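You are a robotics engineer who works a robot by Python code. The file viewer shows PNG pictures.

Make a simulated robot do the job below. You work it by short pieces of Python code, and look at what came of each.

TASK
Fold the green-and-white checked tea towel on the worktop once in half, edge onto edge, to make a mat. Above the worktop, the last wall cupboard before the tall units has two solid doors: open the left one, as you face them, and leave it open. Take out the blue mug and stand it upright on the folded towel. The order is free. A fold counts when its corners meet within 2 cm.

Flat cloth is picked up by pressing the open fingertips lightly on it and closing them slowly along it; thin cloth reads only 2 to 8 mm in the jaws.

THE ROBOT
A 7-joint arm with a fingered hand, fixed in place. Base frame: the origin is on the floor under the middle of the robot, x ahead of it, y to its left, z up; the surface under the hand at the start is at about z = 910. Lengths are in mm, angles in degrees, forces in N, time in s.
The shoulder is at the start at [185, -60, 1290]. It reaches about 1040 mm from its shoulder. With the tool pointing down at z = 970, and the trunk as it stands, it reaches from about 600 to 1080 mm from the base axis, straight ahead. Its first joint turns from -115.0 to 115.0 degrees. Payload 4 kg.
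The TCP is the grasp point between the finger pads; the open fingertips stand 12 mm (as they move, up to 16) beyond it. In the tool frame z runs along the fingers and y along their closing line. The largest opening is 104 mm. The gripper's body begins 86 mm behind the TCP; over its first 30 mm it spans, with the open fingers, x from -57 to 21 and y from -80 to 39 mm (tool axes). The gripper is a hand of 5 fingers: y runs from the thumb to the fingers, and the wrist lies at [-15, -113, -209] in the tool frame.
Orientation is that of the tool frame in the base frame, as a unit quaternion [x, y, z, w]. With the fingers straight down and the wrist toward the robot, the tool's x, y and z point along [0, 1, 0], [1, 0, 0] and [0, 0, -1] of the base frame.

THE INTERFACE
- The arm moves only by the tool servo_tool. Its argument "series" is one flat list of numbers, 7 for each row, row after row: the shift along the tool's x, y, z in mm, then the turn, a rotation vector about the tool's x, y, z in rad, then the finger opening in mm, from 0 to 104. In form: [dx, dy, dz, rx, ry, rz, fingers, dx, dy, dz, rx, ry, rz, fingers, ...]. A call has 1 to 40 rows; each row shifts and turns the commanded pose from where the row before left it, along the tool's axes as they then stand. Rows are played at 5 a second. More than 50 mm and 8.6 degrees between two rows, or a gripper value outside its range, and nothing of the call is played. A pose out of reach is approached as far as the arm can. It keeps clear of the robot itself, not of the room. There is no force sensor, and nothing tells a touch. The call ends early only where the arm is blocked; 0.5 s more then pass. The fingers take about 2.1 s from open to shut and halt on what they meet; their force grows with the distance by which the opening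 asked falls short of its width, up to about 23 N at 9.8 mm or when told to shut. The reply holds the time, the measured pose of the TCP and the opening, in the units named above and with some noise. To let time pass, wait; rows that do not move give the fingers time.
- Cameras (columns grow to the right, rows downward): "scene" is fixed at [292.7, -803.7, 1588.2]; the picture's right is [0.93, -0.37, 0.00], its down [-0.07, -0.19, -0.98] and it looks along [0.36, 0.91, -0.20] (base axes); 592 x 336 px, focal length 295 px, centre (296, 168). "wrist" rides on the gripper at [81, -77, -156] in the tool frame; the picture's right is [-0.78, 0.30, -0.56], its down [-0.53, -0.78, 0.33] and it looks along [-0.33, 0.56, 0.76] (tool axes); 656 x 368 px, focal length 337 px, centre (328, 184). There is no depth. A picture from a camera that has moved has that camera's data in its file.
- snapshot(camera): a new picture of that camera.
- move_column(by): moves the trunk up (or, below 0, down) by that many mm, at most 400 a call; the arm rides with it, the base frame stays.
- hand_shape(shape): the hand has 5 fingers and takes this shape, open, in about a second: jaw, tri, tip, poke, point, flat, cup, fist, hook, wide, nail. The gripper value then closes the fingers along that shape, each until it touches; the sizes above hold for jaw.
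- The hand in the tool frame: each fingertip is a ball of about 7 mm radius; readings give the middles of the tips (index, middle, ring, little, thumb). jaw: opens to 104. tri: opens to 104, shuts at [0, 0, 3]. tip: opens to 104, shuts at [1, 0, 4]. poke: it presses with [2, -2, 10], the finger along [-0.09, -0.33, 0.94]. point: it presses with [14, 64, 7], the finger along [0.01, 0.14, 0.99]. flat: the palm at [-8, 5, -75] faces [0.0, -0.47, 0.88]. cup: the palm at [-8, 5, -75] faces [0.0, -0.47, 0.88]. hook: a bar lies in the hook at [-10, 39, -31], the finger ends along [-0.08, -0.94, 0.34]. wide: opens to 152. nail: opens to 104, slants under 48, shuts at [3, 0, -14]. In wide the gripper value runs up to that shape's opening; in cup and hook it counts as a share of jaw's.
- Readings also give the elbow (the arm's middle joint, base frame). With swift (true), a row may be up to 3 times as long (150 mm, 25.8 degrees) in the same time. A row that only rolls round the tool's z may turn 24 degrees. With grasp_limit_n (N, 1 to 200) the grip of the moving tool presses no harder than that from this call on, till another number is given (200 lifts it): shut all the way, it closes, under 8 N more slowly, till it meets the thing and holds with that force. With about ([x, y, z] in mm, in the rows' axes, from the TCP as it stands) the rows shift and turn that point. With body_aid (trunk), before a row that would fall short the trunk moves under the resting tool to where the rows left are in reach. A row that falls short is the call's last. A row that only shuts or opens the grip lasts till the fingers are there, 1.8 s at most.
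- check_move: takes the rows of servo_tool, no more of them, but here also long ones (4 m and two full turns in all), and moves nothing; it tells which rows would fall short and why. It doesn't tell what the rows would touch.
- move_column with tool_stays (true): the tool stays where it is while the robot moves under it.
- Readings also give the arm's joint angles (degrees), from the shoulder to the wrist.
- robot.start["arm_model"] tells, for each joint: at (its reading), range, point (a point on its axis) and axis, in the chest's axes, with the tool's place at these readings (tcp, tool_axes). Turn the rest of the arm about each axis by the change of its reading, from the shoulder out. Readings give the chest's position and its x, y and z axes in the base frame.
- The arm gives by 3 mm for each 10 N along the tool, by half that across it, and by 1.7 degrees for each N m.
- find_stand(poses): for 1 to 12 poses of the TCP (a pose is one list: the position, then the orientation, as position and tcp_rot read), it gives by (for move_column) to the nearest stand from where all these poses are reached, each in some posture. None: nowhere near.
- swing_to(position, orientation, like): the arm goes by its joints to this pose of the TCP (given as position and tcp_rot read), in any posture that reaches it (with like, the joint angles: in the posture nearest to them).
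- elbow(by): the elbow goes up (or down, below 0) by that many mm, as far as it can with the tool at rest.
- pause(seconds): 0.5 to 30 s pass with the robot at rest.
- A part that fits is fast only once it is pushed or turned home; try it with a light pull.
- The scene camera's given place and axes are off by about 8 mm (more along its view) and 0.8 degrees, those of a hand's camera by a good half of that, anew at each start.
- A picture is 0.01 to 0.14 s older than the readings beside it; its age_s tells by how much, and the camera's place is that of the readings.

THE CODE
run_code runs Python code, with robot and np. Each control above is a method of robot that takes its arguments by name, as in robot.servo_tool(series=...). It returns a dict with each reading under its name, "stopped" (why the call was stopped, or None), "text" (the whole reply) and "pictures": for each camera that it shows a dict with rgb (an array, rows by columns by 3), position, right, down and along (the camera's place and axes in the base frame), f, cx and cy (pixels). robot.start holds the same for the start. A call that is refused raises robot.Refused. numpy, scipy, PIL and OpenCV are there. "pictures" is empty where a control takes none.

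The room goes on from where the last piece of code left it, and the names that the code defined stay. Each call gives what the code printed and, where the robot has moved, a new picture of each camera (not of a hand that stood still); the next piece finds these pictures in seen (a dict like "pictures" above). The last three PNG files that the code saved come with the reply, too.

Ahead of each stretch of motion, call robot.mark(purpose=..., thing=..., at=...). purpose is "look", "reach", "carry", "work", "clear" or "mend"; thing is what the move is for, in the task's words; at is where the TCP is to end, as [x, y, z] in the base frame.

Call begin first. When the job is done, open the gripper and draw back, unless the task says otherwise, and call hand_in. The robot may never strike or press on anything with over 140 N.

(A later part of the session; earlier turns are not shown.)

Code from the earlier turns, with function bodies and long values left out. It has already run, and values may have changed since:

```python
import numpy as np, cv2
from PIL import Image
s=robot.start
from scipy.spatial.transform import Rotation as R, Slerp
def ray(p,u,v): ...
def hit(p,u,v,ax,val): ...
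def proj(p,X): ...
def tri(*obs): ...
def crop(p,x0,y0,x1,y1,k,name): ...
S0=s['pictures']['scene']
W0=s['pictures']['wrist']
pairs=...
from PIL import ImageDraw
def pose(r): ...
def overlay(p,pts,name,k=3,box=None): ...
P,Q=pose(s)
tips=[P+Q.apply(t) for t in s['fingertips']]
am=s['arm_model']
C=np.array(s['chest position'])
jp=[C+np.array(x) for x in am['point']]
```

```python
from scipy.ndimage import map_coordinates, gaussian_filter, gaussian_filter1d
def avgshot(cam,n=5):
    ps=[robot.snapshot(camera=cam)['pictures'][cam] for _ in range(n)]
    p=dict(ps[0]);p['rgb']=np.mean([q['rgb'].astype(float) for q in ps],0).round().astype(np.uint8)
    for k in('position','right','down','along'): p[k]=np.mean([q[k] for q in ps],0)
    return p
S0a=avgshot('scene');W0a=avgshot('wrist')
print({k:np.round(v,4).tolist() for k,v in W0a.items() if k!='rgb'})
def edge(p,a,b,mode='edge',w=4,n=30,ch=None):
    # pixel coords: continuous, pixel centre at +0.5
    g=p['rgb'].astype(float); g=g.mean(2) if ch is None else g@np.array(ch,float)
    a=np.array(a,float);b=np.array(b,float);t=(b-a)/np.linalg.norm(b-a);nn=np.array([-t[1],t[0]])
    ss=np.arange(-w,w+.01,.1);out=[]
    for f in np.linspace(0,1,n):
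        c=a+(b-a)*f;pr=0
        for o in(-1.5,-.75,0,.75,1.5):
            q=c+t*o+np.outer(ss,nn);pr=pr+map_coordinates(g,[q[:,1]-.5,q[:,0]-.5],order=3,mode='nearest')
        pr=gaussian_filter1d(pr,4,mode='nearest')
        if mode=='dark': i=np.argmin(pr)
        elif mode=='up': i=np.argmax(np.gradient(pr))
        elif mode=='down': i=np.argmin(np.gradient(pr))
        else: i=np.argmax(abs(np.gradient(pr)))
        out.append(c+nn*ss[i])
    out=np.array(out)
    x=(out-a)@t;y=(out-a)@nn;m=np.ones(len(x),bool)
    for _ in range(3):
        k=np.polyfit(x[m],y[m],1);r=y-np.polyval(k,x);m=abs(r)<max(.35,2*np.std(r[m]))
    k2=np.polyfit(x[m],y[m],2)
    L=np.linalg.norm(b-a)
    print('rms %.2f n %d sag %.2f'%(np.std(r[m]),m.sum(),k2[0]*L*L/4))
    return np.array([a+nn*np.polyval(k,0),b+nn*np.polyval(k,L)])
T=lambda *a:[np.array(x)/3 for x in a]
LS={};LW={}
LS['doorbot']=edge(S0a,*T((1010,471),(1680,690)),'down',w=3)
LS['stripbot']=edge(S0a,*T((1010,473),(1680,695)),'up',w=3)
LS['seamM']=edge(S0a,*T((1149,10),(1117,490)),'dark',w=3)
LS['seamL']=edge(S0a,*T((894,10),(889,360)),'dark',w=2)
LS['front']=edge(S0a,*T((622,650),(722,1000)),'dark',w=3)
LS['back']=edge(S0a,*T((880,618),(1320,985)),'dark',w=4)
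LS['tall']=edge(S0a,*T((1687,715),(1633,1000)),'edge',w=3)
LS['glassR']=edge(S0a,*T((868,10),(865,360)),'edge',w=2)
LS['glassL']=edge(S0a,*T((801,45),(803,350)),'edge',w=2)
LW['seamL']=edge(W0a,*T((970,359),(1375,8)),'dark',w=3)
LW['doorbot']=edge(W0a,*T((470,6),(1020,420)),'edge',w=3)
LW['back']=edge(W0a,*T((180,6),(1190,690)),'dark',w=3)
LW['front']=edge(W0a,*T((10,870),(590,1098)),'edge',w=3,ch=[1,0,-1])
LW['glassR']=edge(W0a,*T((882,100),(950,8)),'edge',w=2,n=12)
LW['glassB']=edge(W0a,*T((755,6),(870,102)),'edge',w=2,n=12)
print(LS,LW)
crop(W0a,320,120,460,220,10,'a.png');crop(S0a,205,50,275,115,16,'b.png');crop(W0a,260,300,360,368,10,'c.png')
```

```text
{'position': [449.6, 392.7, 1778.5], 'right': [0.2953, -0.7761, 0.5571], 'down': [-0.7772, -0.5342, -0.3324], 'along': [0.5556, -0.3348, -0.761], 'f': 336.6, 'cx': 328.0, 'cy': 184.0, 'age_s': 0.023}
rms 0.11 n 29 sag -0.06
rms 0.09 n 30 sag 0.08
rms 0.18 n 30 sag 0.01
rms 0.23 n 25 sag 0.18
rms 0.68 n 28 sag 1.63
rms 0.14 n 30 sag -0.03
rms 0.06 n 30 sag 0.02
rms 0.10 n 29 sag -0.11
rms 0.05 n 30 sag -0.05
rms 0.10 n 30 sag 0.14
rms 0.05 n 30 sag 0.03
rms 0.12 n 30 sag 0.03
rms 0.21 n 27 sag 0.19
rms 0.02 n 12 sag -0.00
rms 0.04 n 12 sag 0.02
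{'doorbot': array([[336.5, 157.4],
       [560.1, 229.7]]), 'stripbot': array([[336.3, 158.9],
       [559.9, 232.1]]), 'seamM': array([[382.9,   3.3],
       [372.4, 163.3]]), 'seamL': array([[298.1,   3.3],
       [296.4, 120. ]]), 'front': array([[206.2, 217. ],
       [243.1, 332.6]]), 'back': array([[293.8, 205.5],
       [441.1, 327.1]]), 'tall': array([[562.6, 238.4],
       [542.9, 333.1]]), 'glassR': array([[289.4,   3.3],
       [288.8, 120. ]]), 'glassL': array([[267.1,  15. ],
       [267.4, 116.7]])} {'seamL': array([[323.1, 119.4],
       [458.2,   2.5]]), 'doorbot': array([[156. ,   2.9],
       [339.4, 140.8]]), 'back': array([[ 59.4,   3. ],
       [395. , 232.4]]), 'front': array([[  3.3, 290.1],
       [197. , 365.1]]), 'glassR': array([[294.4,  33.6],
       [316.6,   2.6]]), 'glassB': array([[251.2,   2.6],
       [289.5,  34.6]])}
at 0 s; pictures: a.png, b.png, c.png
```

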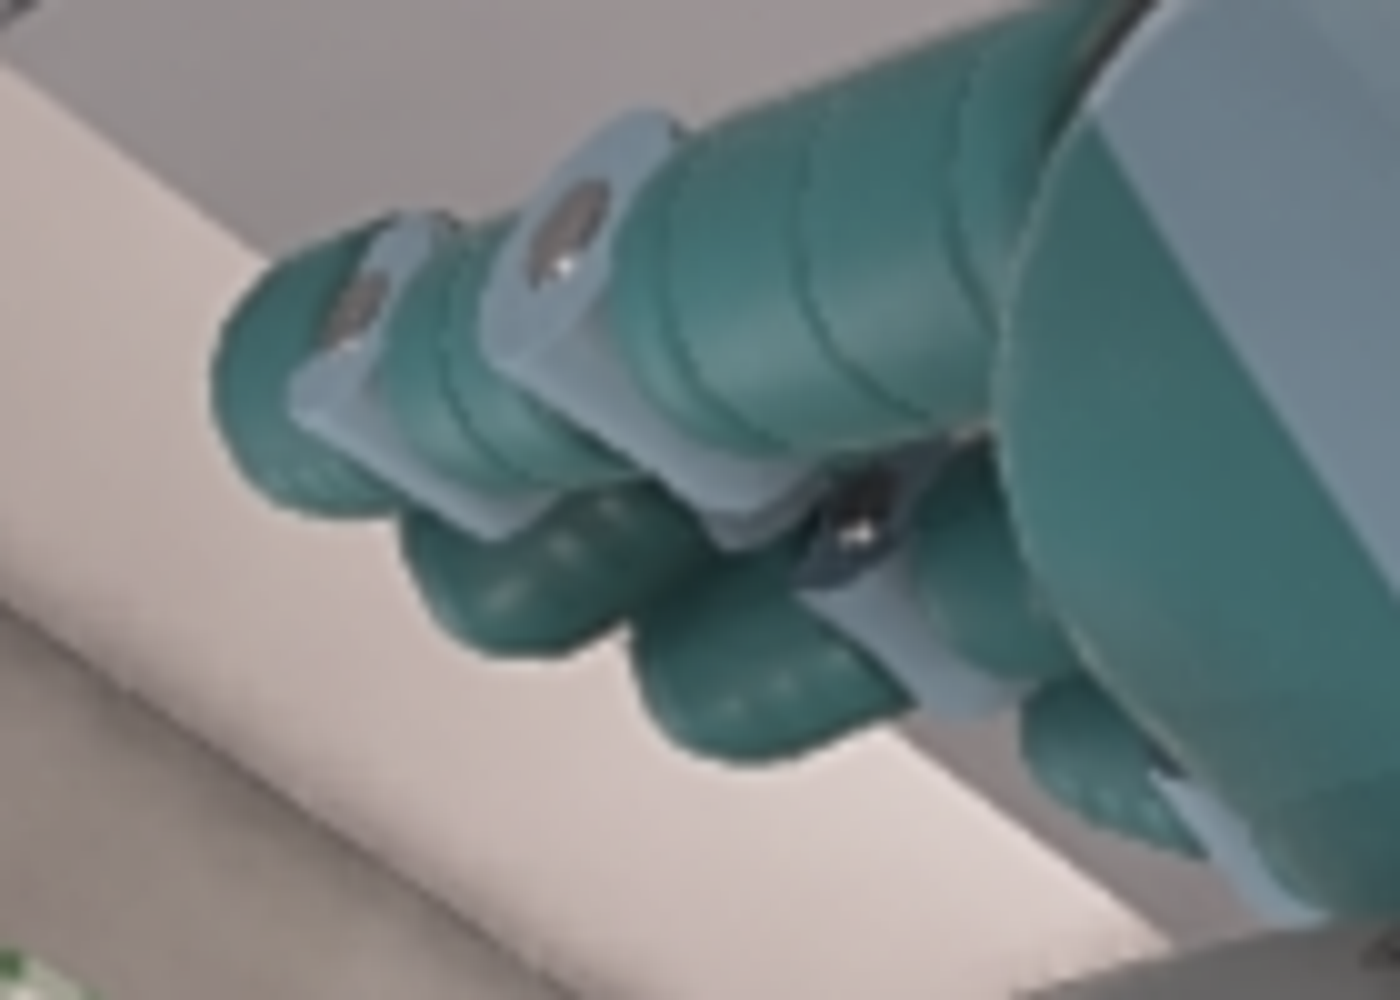

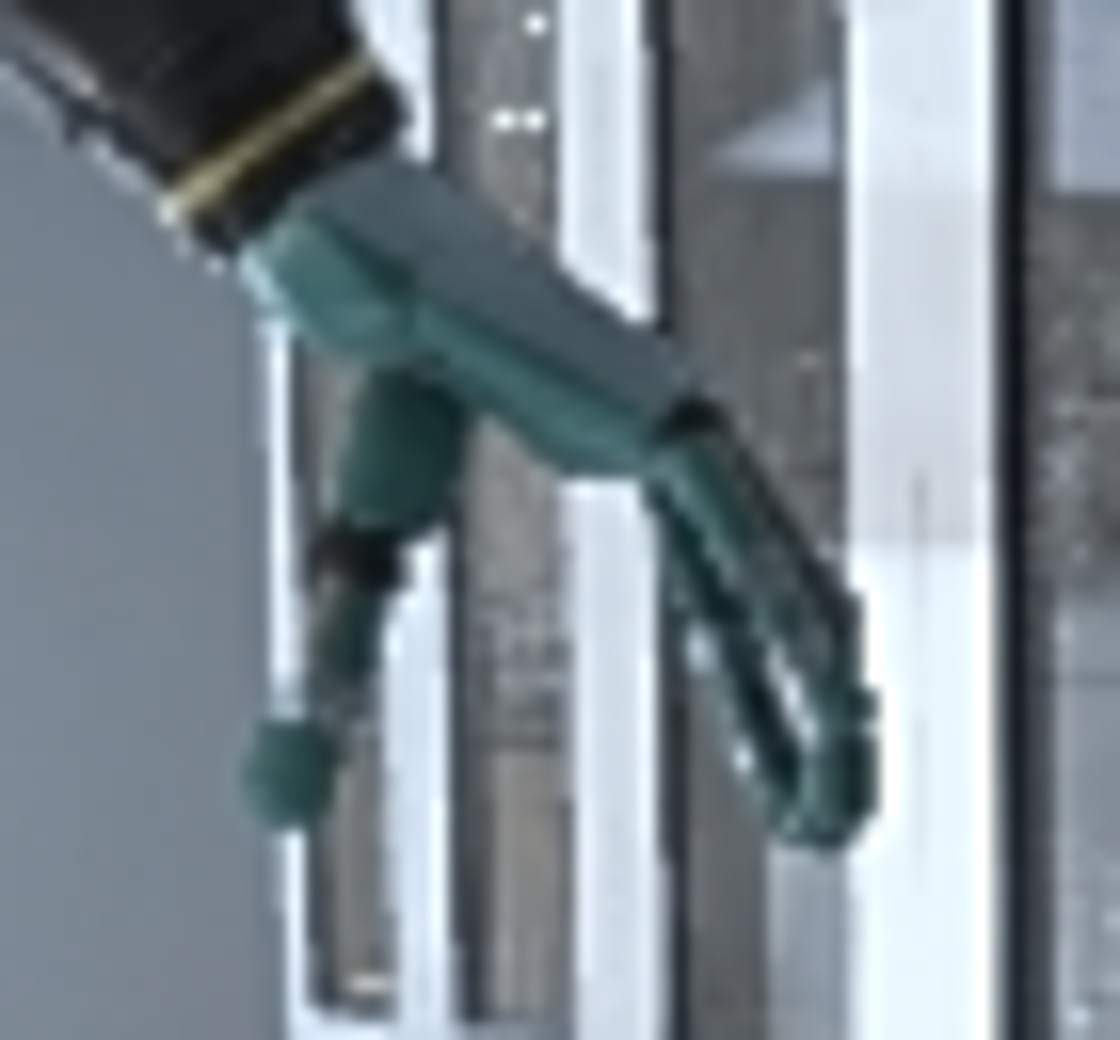

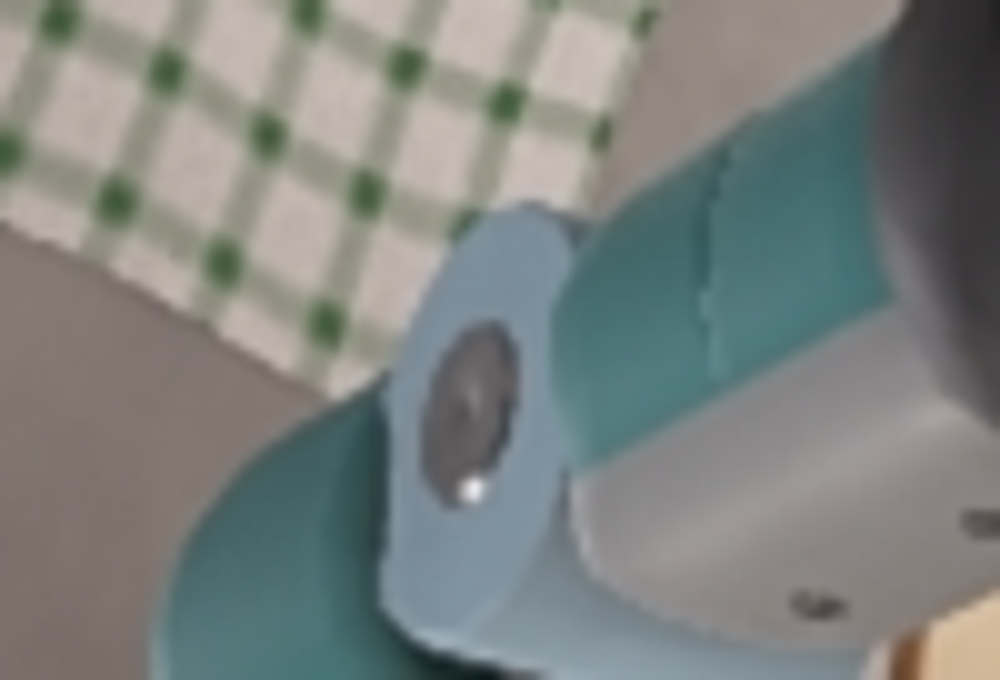

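```python
from scipy.optimize import least_squares
LS['front']=edge(S0a,(215.5,243),(242.5,333),'dark',w=2)
def corr(p,d):
    M=np.array([p['right'],p['down'],p['along']]).T
    U,_,Vt=np.linalg.svd(M);M=U@Vt
    M2=M@R.from_rotvec(np.radians(d[3:6])).as_matrix()
    q=dict(p);q['position']=np.array(p['position'])+M@d[:3];q['right'],q['down'],q['along']=M2.T
    return q
VIEWS={'S0':('s',S0a),'W0':('w',W0a)}
LINES=[('S0',k,v) for k,v in LS.items() if k!='stripbot']+[('W0',k,v) for k,v in LW.items()]
P0,Q0=pose(s);ft=np.array(s['fingertips'])
KNOWN=[('W0',P0+Q0.apply(ft[0]),(353.5,160),2),('W0',P0+Q0.apply(ft[1]),(372,174.5),2),('W0',P0+Q0.apply(ft[2]),(394.5,185.5),2),('W0',P0+Q0.apply(ft[4]),(294,364),4),
 ('S0',P0+Q0.apply(ft[4]),(205+287/16,50+780/16),.5),('S0',P0+Q0.apply(ft[1]),(205+820/16,50+805/16),.8)]
PTS={'farL':[('S0',987/3,770/3),('W0',694/3,491/3)],'nearL':[('S0',767/3,815/3),('W0',482/3,851/3)],'farR':[('S0',1172/3,937/3),('W0',1040/3,692/3)],
 'btn':[('S0',887/3,752/3),('W0',544/3,557/3)]}
ONTOP={'farL':2,'nearL':2,'farR':2}
K0=dict(yaw=0,xf=440,xb=1040,xd=730,zb=1450,yL=300,yM=-150,zt=910,ygR=390,ygL=700,zg=1535,xt=450,yt=-600)
def kline(k,K):
    d={'doorbot':([K['xd'],0,K['zb']],1),'seamM':([K['xd'],K['yM'],0],2),'seamL':([K['xd'],K['yL'],0],2),'front':([K['xf'],0,K['zt']],1),'back':([K['xb'],0,K['zt']],1),
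       'tall':([K['xt'],K['yt'],0],2),'glassR':([K['xd'],K['ygR'],0],2),'glassL':([K['xd'],K['ygL'],0],2),'glassB':([K['xd'],0,K['zg']],1)}[k]
    Rz=R.from_euler('z',K['yaw'],degrees=True)
    return Rz.apply(d[0]),Rz.apply(np.eye(3)[d[1]])
def solve(verbose=True):
    global dS,dW,K,X3
    kn=list(K0);pn=list(PTS)
    x0=np.r_[np.zeros(12),[K0[k] for k in kn],np.concatenate([tri(*[(VIEWS[v][1],u,w) for v,u,w in PTS[n]])[0] for n in pn])]
    def res(x,lab=None):
        ds,dw=x[:6],x[6:12];K=dict(zip(kn,x[12:12+len(kn)]));X=x[12+len(kn):].reshape(-1,3)
        cams={n:corr(p,ds if t=='s' else dw) for n,(t,p) in VIEWS.items()}
        r=list(ds/[8,8,14,.8,.8,.8])+list(dw/[5,5,8,.5,.5,.5])+[K['yaw']/2,(K['zt']-910)/4,(K['yt']+600)/100]
        for v,k,e in LINES:
            c=cams[v];A,D=kline(k,K);n=np.cross(A-c['position'],D);n/=np.linalg.norm(n)
            rr=[ray(c,*uv)[1]@n*c['f'] for uv in e];r+=[q/.5 for q in rr]
            if lab is not None: lab.append((v,k,np.round(rr,1)))
        for v,Xk,uv,sg in KNOWN:
            e=proj(cams[v],Xk)-uv;r+=list(e/sg)
            if lab is not None: lab.append((v,'known',e))
        for n,Xi in zip(pn,X):
            for v,u,w in PTS[n]:
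                e=proj(cams[v],Xi)-(u,w);r+=list(e/.7)
                if lab is not None: lab.append((v,n,e))
            if n in ONTOP: r.append((Xi[2]-K['zt']-ONTOP[n])/2)
        return np.array(r)
    o=least_squares(res,x0,loss='soft_l1',f_scale=2);x=o.x
    sd=np.sqrt(np.diag(np.linalg.pinv(o.jac.T@o.jac)))
    dS,dW=x[:6],x[6:12];K=dict(zip(kn,x[12:12+len(kn)]));X3=dict(zip(pn,x[12+len(kn):].reshape(-1,3)))
    print('cost',o.cost,'dS',dS.round(2).tolist(),'dW',dW.round(2).tolist());print('sd',sd[:12].round(2).tolist())
    print({k:(round(float(v),1),round(float(e),1)) for (k,v),e in zip(K.items(),sd[12:])});print(X3)
    if verbose:
        lab=[];res(x,lab)
        for l in lab: print(*l)
solve()
```

```text
rms 0.09 n 28 sag 0.19
cost 7.714858410838012 dS [7.75, -8.21, 5.22, 0.06, 0.78, -0.61] dW [-5.1, -2.03, 9.54, -0.78, -0.41, -0.08]
sd [6.77, 3.57, 6.55, 0.16, 0.33, 0.17, 1.14, 1.28, 2.51, 0.27, 0.23, 0.28]
{'yaw': (-0.2, 0.3), 'xf': (456.8, 3.3), 'xb': (1052.8, 5.0), 'xd': (750.2, 2.6), 'zb': (1447.5, 2.2), 'yL': (300.9, 3.7), 'yM': (-203.6, 5.5), 'zt': (909.6, 3.6), 'ygR': (389.5, 3.8), 'ygL': (704.5, 11.0), 'zg': (1530.2, 1.9), 'xt': (756.5, 227.2), 'yt': (-600.0, 100.0)}
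{'farL': array([931.3, 317.8, 911.3]), 'nearL': array([577. , 314. , 911.5]), 'farR': array([ 947. , -100.3,  912. ]), 'btn': array([793.9, 394.4, 929.5])}
S0 doorbot [ 0.2 -0.2]
S0 seamM [-0.1  0.1]
S0 seamL [ 0.  -0.1]
S0 front [ 0.  -0.4]
S0 back [-0.4  0.3]
S0 tall [-0.  0.]
S0 glassR [-0.2  0.1]
S0 glassL [ 0.2 -0.1]
W0 seamL [-0.1  0.1]
W0 doorbot [-0.   0.1]
W0 back [ 0. -0.]
W0 front [0.  0.3]
W0 glassR [-0.  0.]
W0 glassB [ 0. -0.]
W0 known [0.  0.2]
W0 known [-0.6 -1. ]
W0 known [0.1 0.3]
W0 known [ 2.  -1.2]
S0 known [0.1 0.2]
S0 known [-0.7 -0.1]
S0 farL [-0.3  0. ]
W0 farL [ 0.2 -0.1]
S0 nearL [-0.7  0.1]
W0 nearL [ 0.2 -0.2]
S0 farR [ 0.3 -0. ]
W0 farR [-0.3  0.1]
S0 btn [-0.2  0.1]
W0 btn [ 0.1 -0.1]
at 0 s; pictures: none, as the robot has not moved
```

```python
cS=lambda p:corr(p,dS); cW=lambda p:corr(p,dW)
def topview(c,name,x=(430,1080),y=(-450,600),z=912,k=1.5,marks=(),grid=50):
    ys=np.arange(y[1],y[0],-1/k);xs=np.arange(x[1],x[0],-1/k)
    Y,X=np.meshgrid(ys,xs);D=np.stack([X,Y,np.full_like(X,z)],-1)-c['position']
    zz=D@c['along'];u=c['cx']+c['f']*(D@c['right'])/zz-.5;v=c['cy']+c['f']*(D@c['down'])/zz-.5
    u[zz<=0]=-10
    im=Image.fromarray(cv2.remap(c['rgb'],u.astype('f4'),v.astype('f4'),cv2.INTER_CUBIC));d=ImageDraw.Draw(im,'RGBA')
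    for gx in range(int(np.ceil(x[0]/grid))*grid,x[1],grid): d.line([0,(x[1]-gx)*k,im.width,(x[1]-gx)*k],fill=(0,0,255,60));d.text((2,(x[1]-gx)*k),str(gx),fill=(255,255,0))
    for gy in range(int(np.ceil(y[0]/grid))*grid,y[1],grid): d.line([(y[1]-gy)*k,0,(y[1]-gy)*k,im.height],fill=(0,0,255,60));d.text(((y[1]-gy)*k,2),str(gy),fill=(255,255,0))
    for m in marks:
        a,b=(y[1]-m[1])*k,(x[1]-m[0])*k;d.ellipse([a-4,b-4,a+4,b+4],outline=(255,0,0),width=2)
    im.save(name)
topview(cW(W0a),'a.png',y=(-600,600));topview(cS(S0a),'b.png',y=(-600,600))
c=cS(S0a)
for uv in LS['stripbot']: print([hit(c,*uv,0,x) for x in (750,770,800,850)])
for uv in LS['tall']: print([hit(c,*uv,1,y) for y in (-600,-700,-705)], hit(c,*uv,0,750), hit(c,*uv,0,470))
```

```text
[array([ 750. ,  -27.7, 1443.5]), array([ 770. ,    6.8, 1436.7]), array([ 800. ,   58.5, 1426.6]), array([ 850. ,  144.8, 1409.6])]
[array([ 750. , -600.3, 1443.3]), array([ 770. , -591.4, 1436.5]), array([ 800. , -578. , 1426.3]), array([ 850. , -555.6, 1409.3])]
[array([ 760. , -600. , 1432.9]), array([ 531.5, -700. , 1513.9]), array([ 520., -705., 1518.])] [ 750.  -604.4 1436.5] [ 470.  -726.9 1535.7]
[array([ 760.3, -600. , 1290.9]), array([ 531.6, -700. , 1442.9]), array([ 520.2, -705. , 1450.5])] [ 750.  -604.5 1297.7] [ 470.  -726.9 1483.8]
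at 0 s; pictures: a.png, b.png
```

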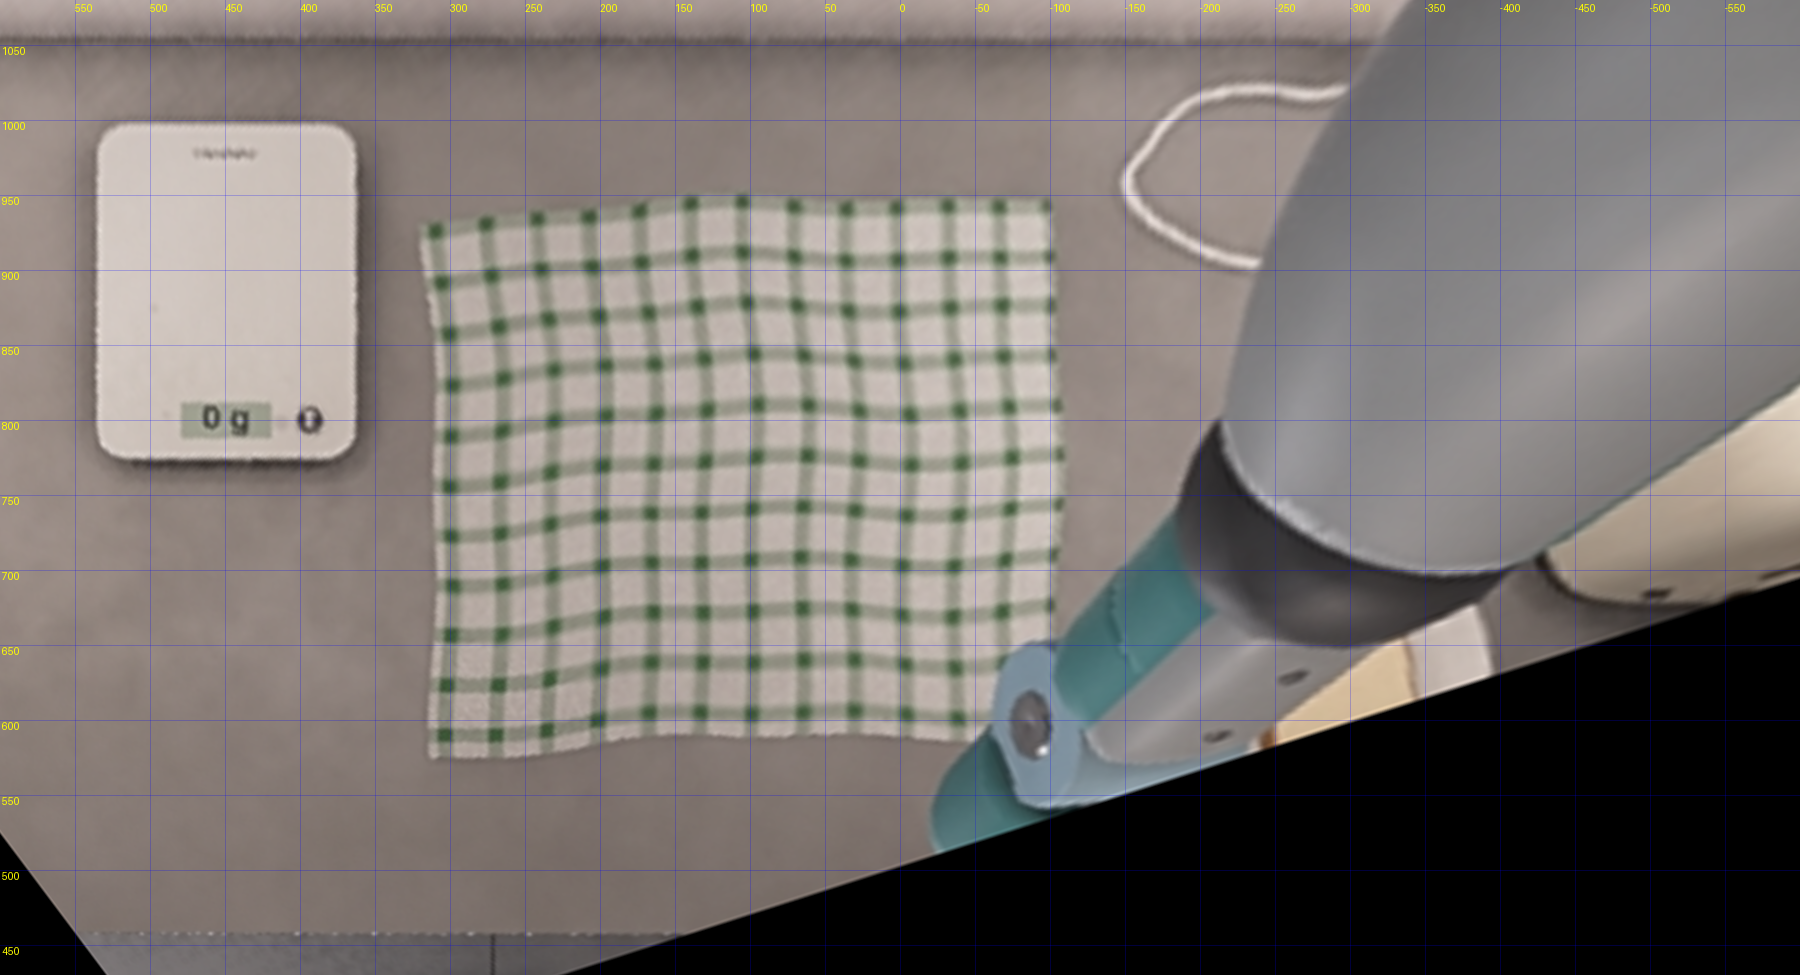

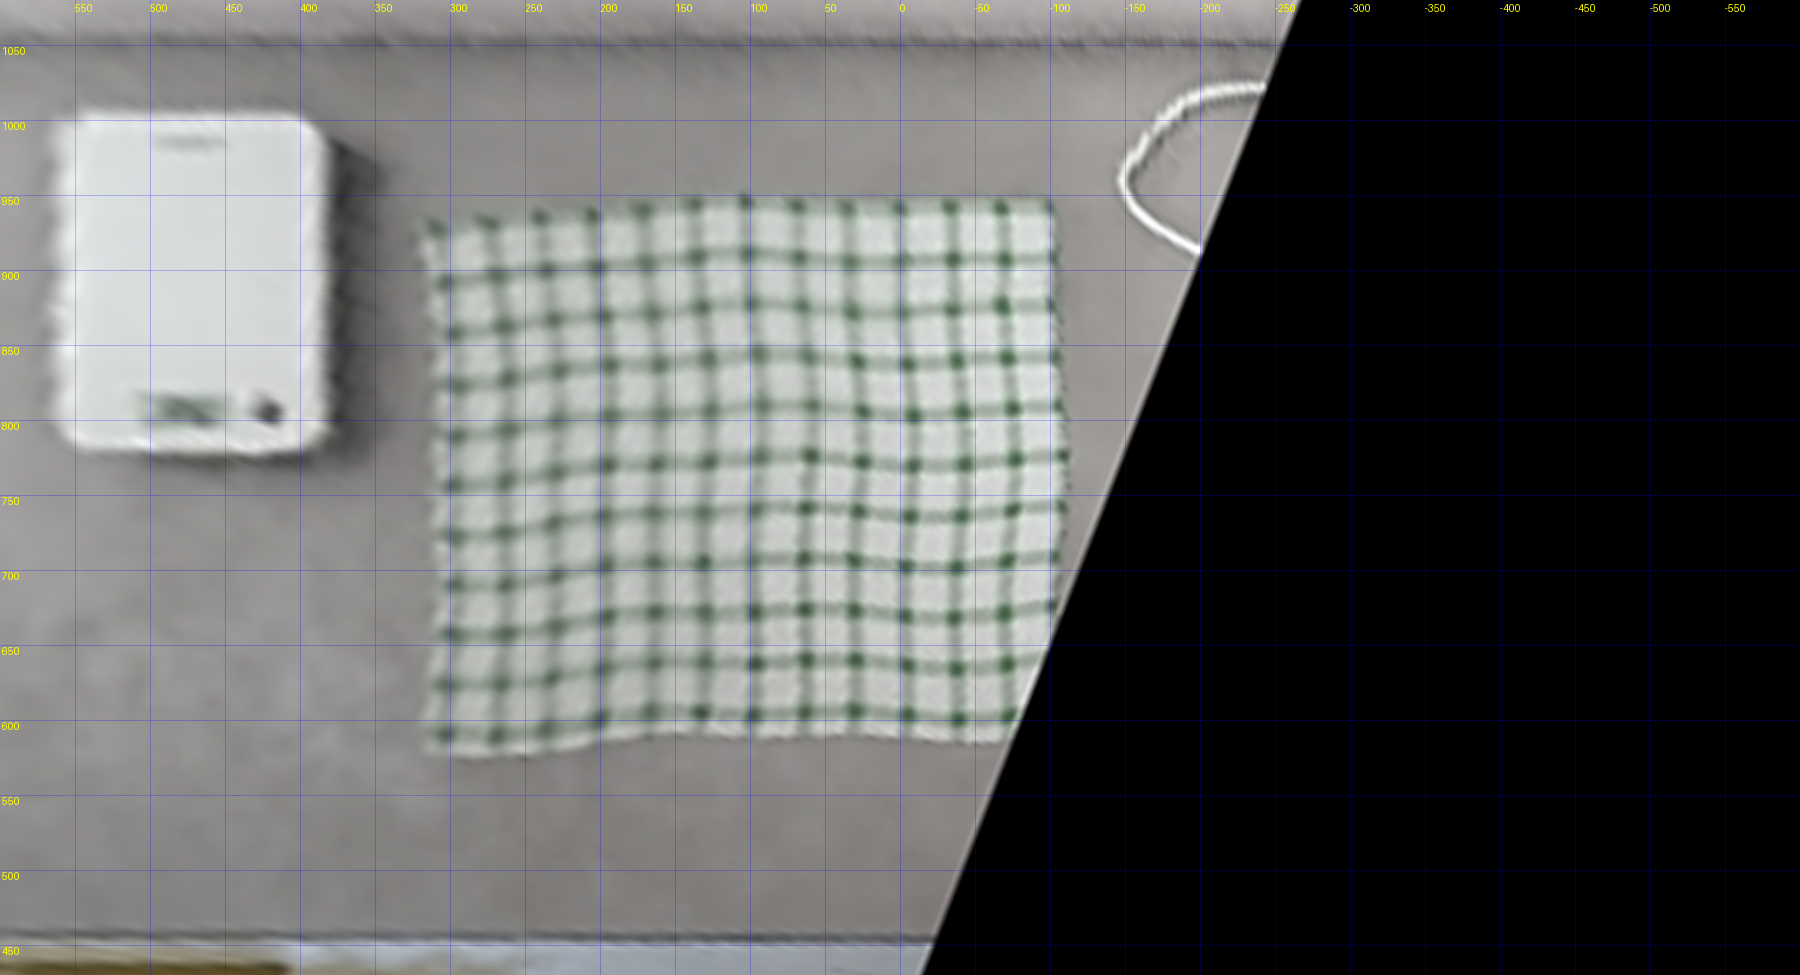

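```python
AM=s['arm_model'];q_at=np.array(AM['at']);JP=np.array(AM['point']);JA=np.array(AM['axis']);JA/=np.linalg.norm(JA,axis=1)[:,None];JR=np.array(AM['range'])
T0=np.array(AM['tool_axes']).T;tcp0=np.array(AM['tcp'])
def fk(q,chest):
    Rm=np.eye(3);t=np.zeros(3);pts=[];axs=[]
    for i in range(7):
        pts.append(Rm@JP[i]+t+chest);axs.append(Rm@JA[i])
        Ri=R.from_rotvec(JA[i]*np.radians(q[i]-q_at[i])).as_matrix()
        t=t+Rm@(JP[i]-Ri@JP[i]);Rm=Rm@Ri
    return Rm@tcp0+t+chest,R.from_matrix(Rm@T0),np.array(pts),np.array(axs)
def ik(P,Q,q,chest,it=30,center=0.0):
    q=np.array(q,float)
    for _ in range(it):
        p,r,pts,axs=fk(q,chest)
        e=np.r_[(P-p)/300,(Q*r.inv()).as_rotvec()]
        J=np.r_[np.cross(axs,p-pts).T/300,axs.T]
        Jp=J.T@np.linalg.inv(J@J.T+1e-4*np.eye(6));dq=Jp@e
        if center:
            z=(q-JR.mean(1))/(np.ptp(JR,axis=1)/2);dq+=(np.eye(7)-Jp@J)@(-center*z**5)
        dq*=min(1,.2/max(1e-9,abs(dq).max()))
        q=np.clip(q+np.degrees(dq),JR[:,0],JR[:,1])
        if np.linalg.norm(e)<1e-3: break
    p,r,pts,_=fk(q,chest)
    return q,np.linalg.norm(P-p),np.degrees((Q*r.inv()).magnitude()),pts
def frame(y,z):
    z=np.array(z,float);z/=np.linalg.norm(z);y=np.array(y,float);y-=z*(y@z);y/=np.linalg.norm(y)
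    return R.from_matrix(np.array([np.cross(y,z),y,z]).T)
def Rb(ax,deg): return R.from_euler(ax,deg,degrees=True)
cur=s;CMD=pose(s)
def rows_from(poses,start=None):
    p,q=start or CMD;out=[]
    for P,Q,g in poses:
        P=np.array(P,float);out+=list(q.inv().apply(P-p))+list((q.inv()*Q).as_rotvec())+[float(g)];p,q=P,Q
    return [float(x) for x in out]
from scipy.interpolate import PchipInterpolator
def path(way,g0,step=40,ang=7,start=None,ease=True):
    # smooth path through waypoints (P,Q,g)
    p,q=start or CMD
    Ps=np.array([p]+[w[0] for w in way],float);Qs=R.concatenate([q]+[w[1] for w in way]);G=np.array([g0]+[w[2] for w in way],float)
    d=[max(np.linalg.norm(Ps[i+1]-Ps[i])/step,np.degrees((Qs[i].inv()*Qs[i+1]).magnitude())/ang,1e-3) for i in range(len(way))]
    t=np.r_[0,np.cumsum(d)];f=PchipInterpolator(t,Ps);sl=Slerp(t,Qs)
    tt=np.linspace(0,t[-1],600);pp=f(tt);qq=sl(tt)
    c=np.r_[0,np.cumsum(np.maximum(np.maximum(np.linalg.norm(np.diff(pp,axis=0),axis=1)/step,np.degrees((qq[:-1].inv()*qq[1:]).magnitude())/ang),1e-9))]
    n=int(np.ceil(c[-1]+(1 if ease else 0)));w=np.ones(n)
    if ease and n>2: w[0]=w[-1]=.5
    u=np.interp(np.cumsum(w)/w.sum()*c[-1],c,tt).clip(0,t[-1])
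    return [(f(x),sl(x),float(np.interp(x,t,G))) for x in u]
def show(r):
    print('stopped',r['stopped'],'t',r['clock'],'pos',r['position'],'gap',r['finger_gap'],'\n q',r['joint angles'],'elbow',r['elbow'],'chest',r['chest position'],'\n tips',r['fingertips'])
    P,Q=pose(r);print(' err',P-CMD[0],np.degrees((Q*CMD[1].inv()).as_rotvec()))
def run(poses,**kw):
    global CMD,cur
    for i in range(0,len(poses),40):
        ch=poses[i:i+40];r=robot.servo_tool(series=rows_from(ch),**kw);cur=r
        if r['stopped']:
            print(r['text']);CMD=pose(r);break
        CMD=(np.array(ch[-1][0],float),ch[-1][1])
    show(cur);return cur
def sim(poses,q,chest,every=3,center=0.02):
    for i,(P,Q,g) in enumerate(poses):
        q,ep,ea,pts=ik(np.array(P,float),Q,q,chest,center=center)
        if i%every==0 or i==len(poses)-1: print(i,np.array(P).round(),'q',q.round(),'err %.0f %.0f'%(ep,ea),'elb',pts[3].round(),'wr',pts[5].round())
    return q
Qf=frame([0,1,0],[0,0,-1])
for dz in (0,-300):
    ch=np.array(s['chest position'])+[0,0,dz];st=(P0+[0,0,dz],Q0)
    pp=path([((620,300,1180),Rb('z',-35)*Qf,80),((755,280,930),Qf,60),((760,105,1110),Rb('x',15)*Qf,60),((767,-70,940),Rb('x',30)*Qf,60)],104,start=st)
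    print(dz);sim(pp,s['joint angles'],ch,4)
print(robot.check_move(series=rows_from([((620,300,1180),Rb('z',-35)*Qf,80),((755,280,930),Qf,60),((767,-70,940),Rb('x',30)*Qf,60)]))['text'])
```

```text
0
0 [ 529.  313. 1603.] q [-62.   2.  -5.  78. -30.  78.  55.] err 0 0 elb [ 216.  -10. 1712.] wr [ 417.  294. 1813.]
4 [ 549.  310. 1446.] q [-58.  -0.  -8. 105. -25.  44.  42.] err 0 0 elb [ 209.  -31. 1714.] wr [ 449.  256. 1655.]
8 [ 586.  305. 1292.] q [-45.   9.  -5. 119.   3.  15.  -2.] err 0 0 elb [ 264.   15. 1702.] wr [ 510.  220. 1501.]
12 [ 635.  298. 1141.] q [ -5.  33.  34. 118.  15.   1. -46.] err 0 0 elb [ 441.  -16. 1627.] wr [ 591.  193. 1350.]
16 [ 709.  292. 1001.] q [  2.  59.  38. 102.   1.   6. -61.] err 0 0 elb [ 564.  -48. 1483.] wr [ 694.  178. 1210.]
20 [757. 246. 972.] q [ 14.  72.  48.  90.  -8.  23. -78.] err 0 0 elb [ 591. -128. 1398.] wr [ 772.  116. 1171.]
24 [ 759.  143. 1093.] q [ 33.  65.  60.  97.  -5.  34. -84.] err 0 0 elb [ 534. -246. 1448.] wr [ 774.  -12. 1273.]
28 [ 764.    6. 1055.] q [ 50.  78.  64.  92.  -6.  47. -99.] err 0 0 elb [ 482. -357. 1358.] wr [ 779. -181. 1202.]
32 [767. -70. 940.] q [  53.   94.   61.   78.   -8.   58. -111.] err 0 0 elb [ 466. -377. 1244.] wr [ 782. -273. 1064.]
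-300
0 [ 532.  313. 1318.] q [-61.   3.  -5.  75. -29.  79.  52.] err 0 0 elb [ 218.   -7. 1411.] wr [ 420.  291. 1528.]
4 [ 573.  307. 1257.] q [-54.   1. -10.  87. -10.  56.  17.] err 0 0 elb [ 217.  -27. 1413.] wr [ 483.  236. 1467.]
8 [ 628.  299. 1166.] q [-44.   7. -13.  94.  23.  47. -36.] err 0 0 elb [ 258.   -1. 1405.] wr [ 580.  195. 1375.]
12 [ 701.  292. 1029.] q [-32.  22.  -8.  94.  43.  46. -74.] err 0 0 elb [ 356.   39. 1367.] wr [ 683.  180. 1238.]
16 [757. 264. 948.] q [-19.  35.  -1.  86.  49.  55. -99.] err 0 0 elb [ 447.   32. 1313.] wr [ 772.  139. 1151.]
20 [ 759.  168. 1070.] q [  -8.   27.   -1.   84.   51.   71. -101.] err 0 0 elb [ 410.  -27. 1350.] wr [ 774.   18. 1256.]
24 [ 763.   33. 1080.] q [   7.   29.   -2.   84.   58.   86. -114.] err 0 0 elb [ 420.  -91. 1344.] wr [ 778. -149. 1234.]
28 [767. -61. 957.] q [  18.   41.   -1.   87.   61.   90. -132.] err 0 0 elb [ 478. -155. 1283.] wr [ 782. -262. 1084.]
29 [767. -70. 940.] q [  19.   43.   -1.   87.   60.   90. -134.] err 0 0 elb [ 486. -164. 1273.] wr [ 782. -273. 1064.]
every row is in reach
fingertips at the last pose, as now bent (base frame): [[760.0, -18.0, 967.0], [777.0, -17.0, 967.0], [794.0, -19.0, 970.0], [809.0, -30.0, 986.0], [766.0, -120.0, 909.0]]
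at 0 s; pictures: scene, wrist
```

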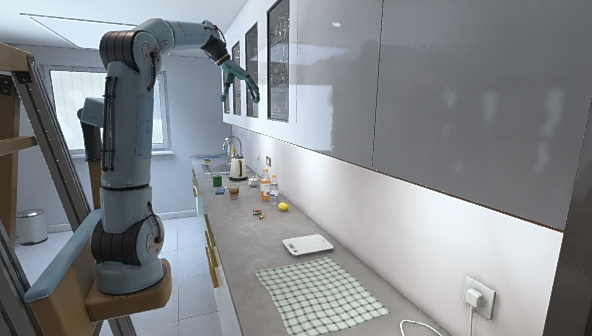

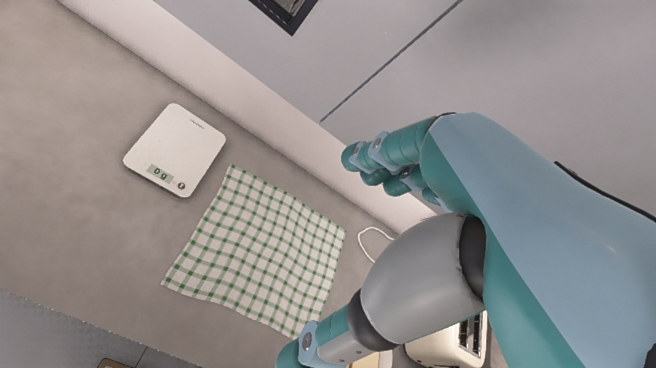

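```python
robot.mark(purpose='reach',thing='tea towel',at=[755,275,925])
r=robot.move_column(by=-300);cur=r;CMD=(np.array(r['position'],float),Q0);show(r);print(r['chest axes'],r['trunk travel left (down, up)'])
W1=avgshot('wrist',3);S1=avgshot('scene',3);r1=r
pp=path([((615,300,1170),Rb('z',-40)*Qf,85),((740,277,1000),Qf,60)],104)
sim(pp,r['joint angles'],np.array(r['chest position']),3)
Image.fromarray(W1['rgb']).resize((1312,736),Image.BICUBIC).save('a.png')
```

```text
stopped None t 4.0 pos [527.8, 312.7, 1323.8] gap 103.6 
 q [-53.2, -0.2, 10.9, 77.8, -32.9, 85.1, 61.9] elbow [252.9, -28.2, 1416.4] chest [239.5, -0.5, 989.6] 
 tips [[5.8, 57.5, 2.4], [-10.2, 58.5, 3.7], [-27.9, 58.9, 0.4], [-42.7, 57.0, -19.2], [0.3, -58.9, 1.6]]
 err [0. 0. 0.] [ 0.1  0.1 -0. ]
[[1.0, 0.0, -0.0008], [0.0, 1.0, -0.0002], [0.0008, 0.0002, 1.0]] [-525.0, 385.0]
0 [ 531.  312. 1315.] q [-52.  -1.  10.  80. -31.  81.  59.] err 0 0 elb [ 253.  -31. 1415.] wr [ 419.  291. 1525.]
3 [ 562.  308. 1256.] q [-49.  -4.   4.  93. -19.  60.  34.] err 0 0 elb [ 242.  -53. 1416.] wr [ 465.  248. 1466.]
6 [ 604.  302. 1187.] q [-47.  -2.  -5. 101.   2.  44.  -4.] err 0 0 elb [ 257.  -45. 1415.] wr [ 535.  211. 1396.]
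9 [ 658.  293. 1107.] q [-41.   7.  -9. 103.  32.  43. -53.] err 0 0 elb [ 311.   -7. 1406.] wr [ 626.  183. 1317.]
12 [ 728.  279. 1016.] q [-29.  22.  -6.  96.  46.  53. -89.] err 0 0 elb [ 413.   32. 1368.] wr [ 736.  165. 1225.]
13 [ 740.  277. 1000.] q [-28.  25.  -6.  94.  46.  55. -93.] err 0 0 elb [ 431.   36. 1357.] wr [ 755.  163. 1209.]
at 4 s; pictures: scene, wrist, a.png
```

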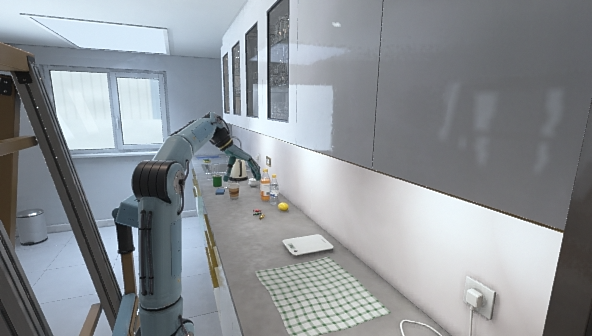

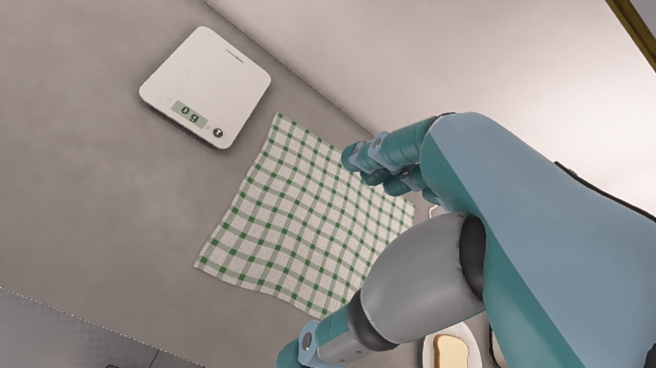

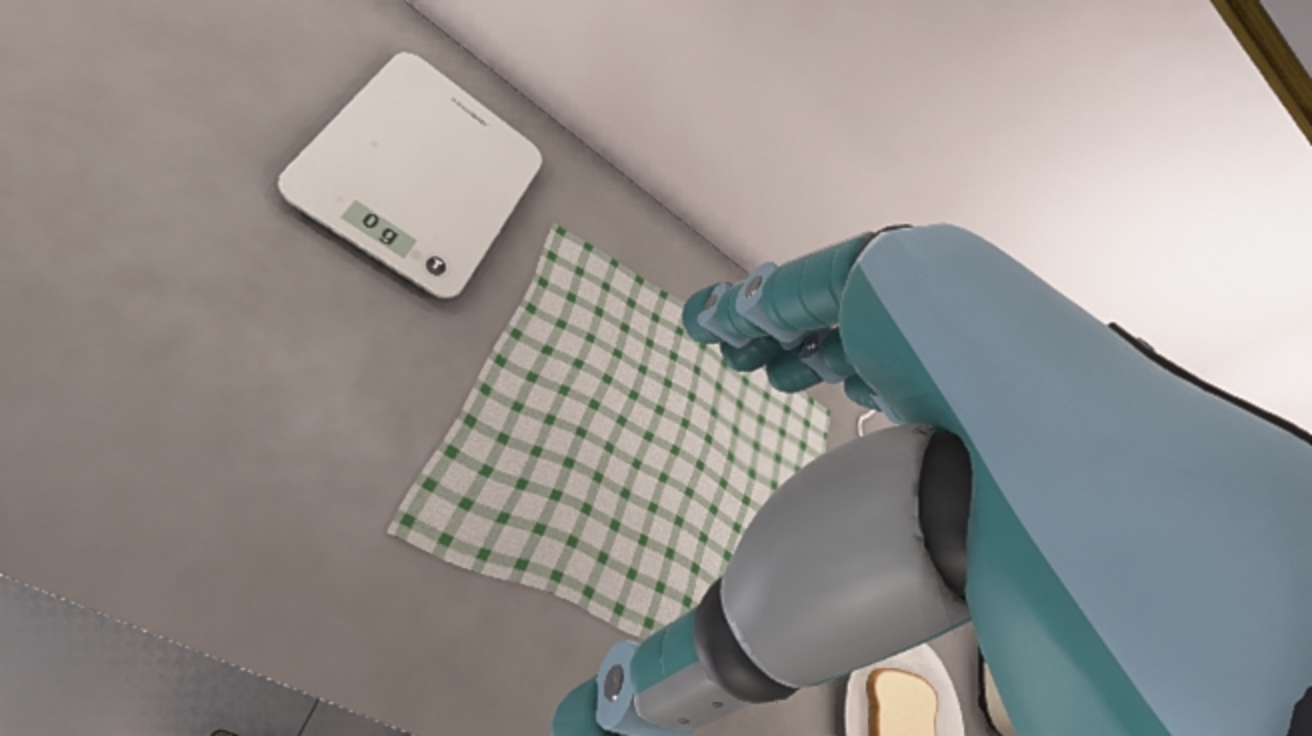

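```python
im=Image.fromarray((255*(W1['rgb'][0:90,586:656]/255.)**0.6).astype('u1')).resize((70*12,90*12),Image.BICUBIC);im.save('a.png')
crop(W1,180,95,340,290,6,'b.png');crop(S1,190,100,280,200,10,'c.png')
VIEWS['W1']=('w',W1)
LINES+=[('W1','back',edge(W1,(206,2),(368,133),'dark',w=3)),('W1','front',edge(W1,(3,288),(195,364),'edge',w=3,ch=[1,0,-1]))]
PTS['farL'].append(('W1',553/2,224/2));PTS['nearL'].append(('W1',387/2,531/2));PTS['btn'].append(('W1',436/2,266/2))
solve(False)
```

```text
rms 0.11 n 30 sag -0.16
rms 0.18 n 26 sag -0.06
cost 10.011709619243636 dS [7.78, -8.31, 3.68, 0.02, 0.78, -0.57] dW [-4.86, -2.19, 8.85, -0.8, -0.48, -0.06]
sd [6.72, 3.51, 5.97, 0.15, 0.32, 0.14, 0.98, 1.15, 2.26, 0.23, 0.18, 0.27]
{'yaw': (-0.2, 0.3), 'xf': (456.2, 2.5), 'xb': (1053.7, 4.3), 'xd': (750.5, 2.5), 'zb': (1447.2, 2.1), 'yL': (301.1, 3.7), 'yM': (-203.9, 5.3), 'zt': (907.4, 3.0), 'ygR': (390.0, 3.7), 'ygL': (705.5, 10.9), 'zg': (1530.2, 1.8), 'xt': (758.9, 227.0), 'yt': (-600.0, 100.0)}
{'farL': array([930.9, 320.5, 908.5]), 'nearL': array([576.2, 314.9, 909.4]), 'farR': array([ 947.3, -100.3,  910. ]), 'btn': array([793.8, 395.3, 927.2])}
at 4 s; pictures: a.png, b.png, c.png
```

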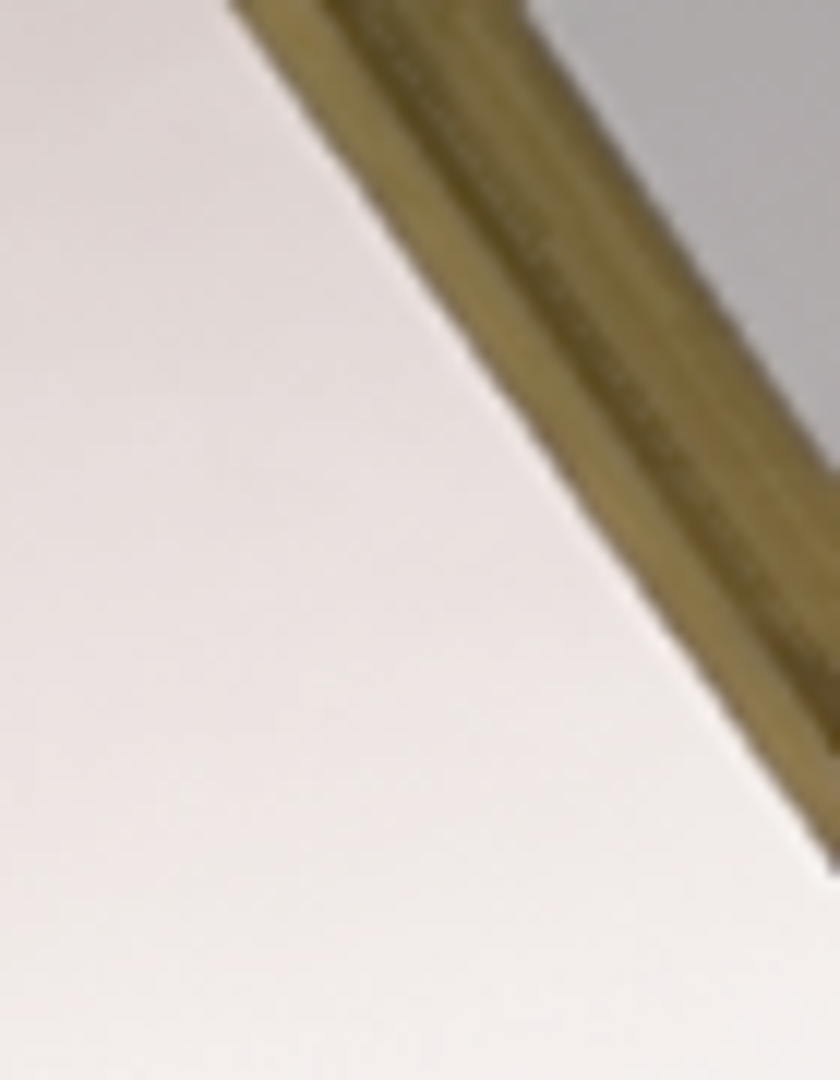

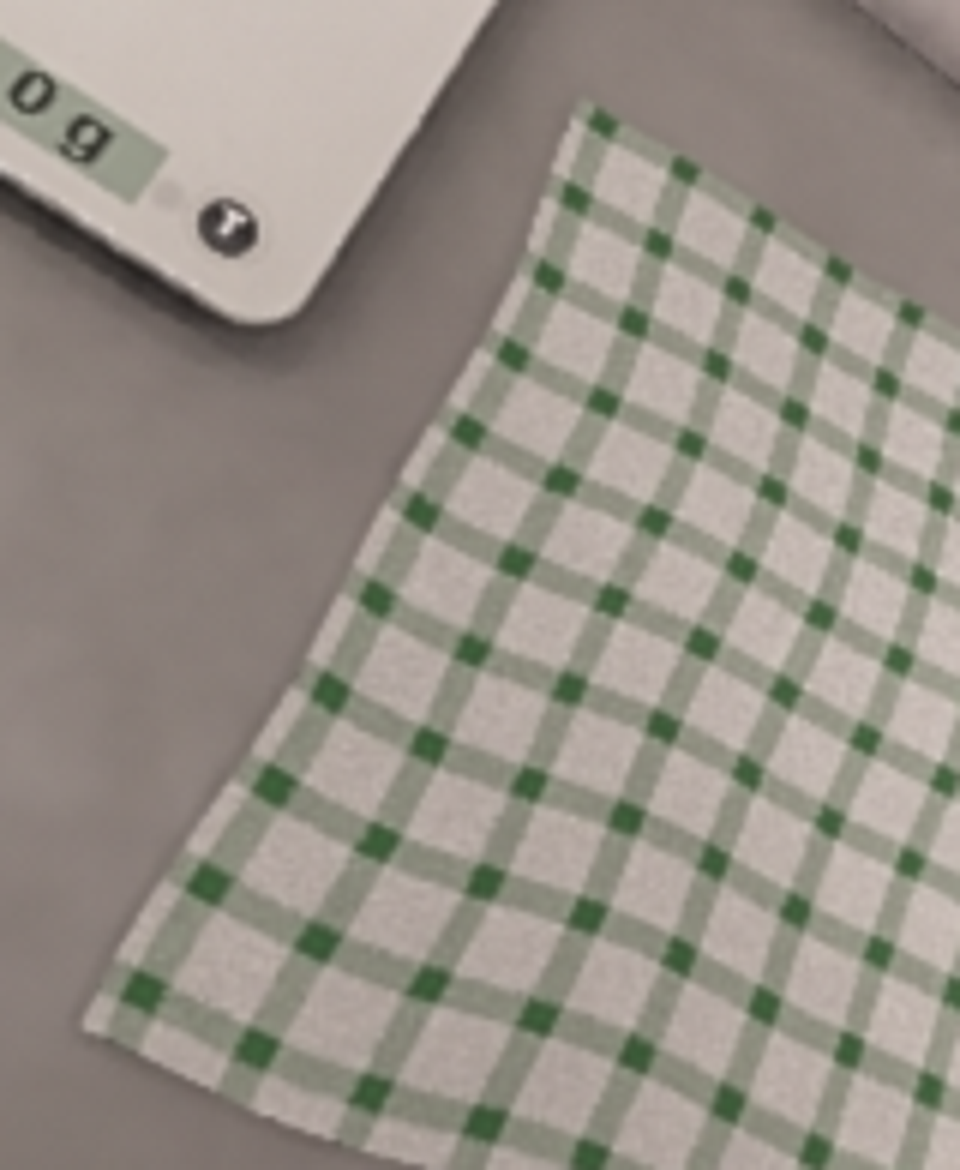

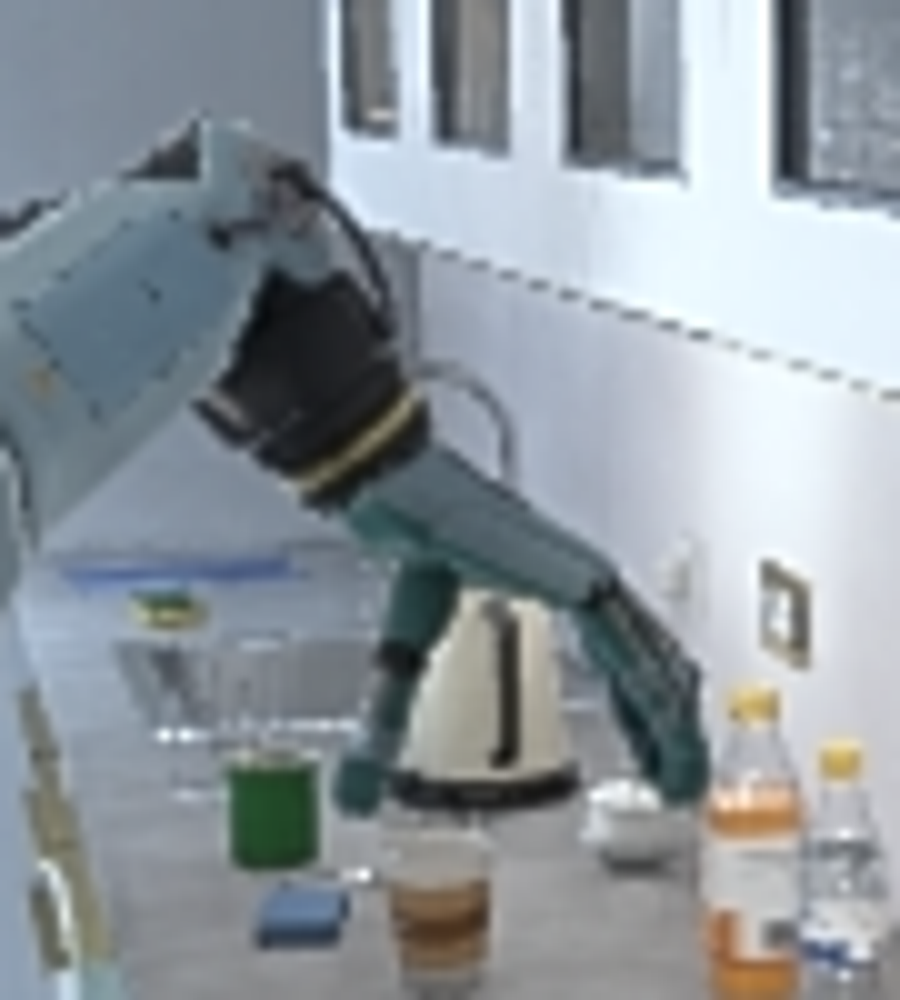

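```python
robot.mark(purpose='reach',thing='tea towel',at=[753,268,975])
pp=path([((615,298,1170),Rb('z',-40)*Qf,85),((735,272,1020),Qf,62),((753,268,975),Qf,56)],104)
r=run(pp);r2=r
W2=avgshot('wrist',3);S2=avgshot('scene',3)
topview(cW(W2),'a.png',x=(550,1000),y=(100,550),z=909,k=2.5)
crop(S2,240,200,400,336,7,'b.png')
Image.fromarray(W2['rgb']).resize((656*3,368*3),Image.BICUBIC).save('c.png')
```

```text
stopped None t 8.4 pos [753.3, 267.4, 976.0] gap 56.4 
 q [-22.4, 27.1, -0.4, 94.7, 45.3, 52.4, -94.7] elbow [452.4, 25.0, 1351.7] chest [239.7, -0.5, 990.1] 
 tips [[5.8, 34.3, 3.8], [-10.4, 35.3, 3.4], [-26.9, 35.9, 0.4], [-42.8, 37.4, -12.8], [0.0, -35.2, 3.6]]
 err [ 0.3 -0.6  1. ] [0.1 0.2 0. ]
at 8 s; pictures: scene, wrist, a.png, b.png, c.png
```

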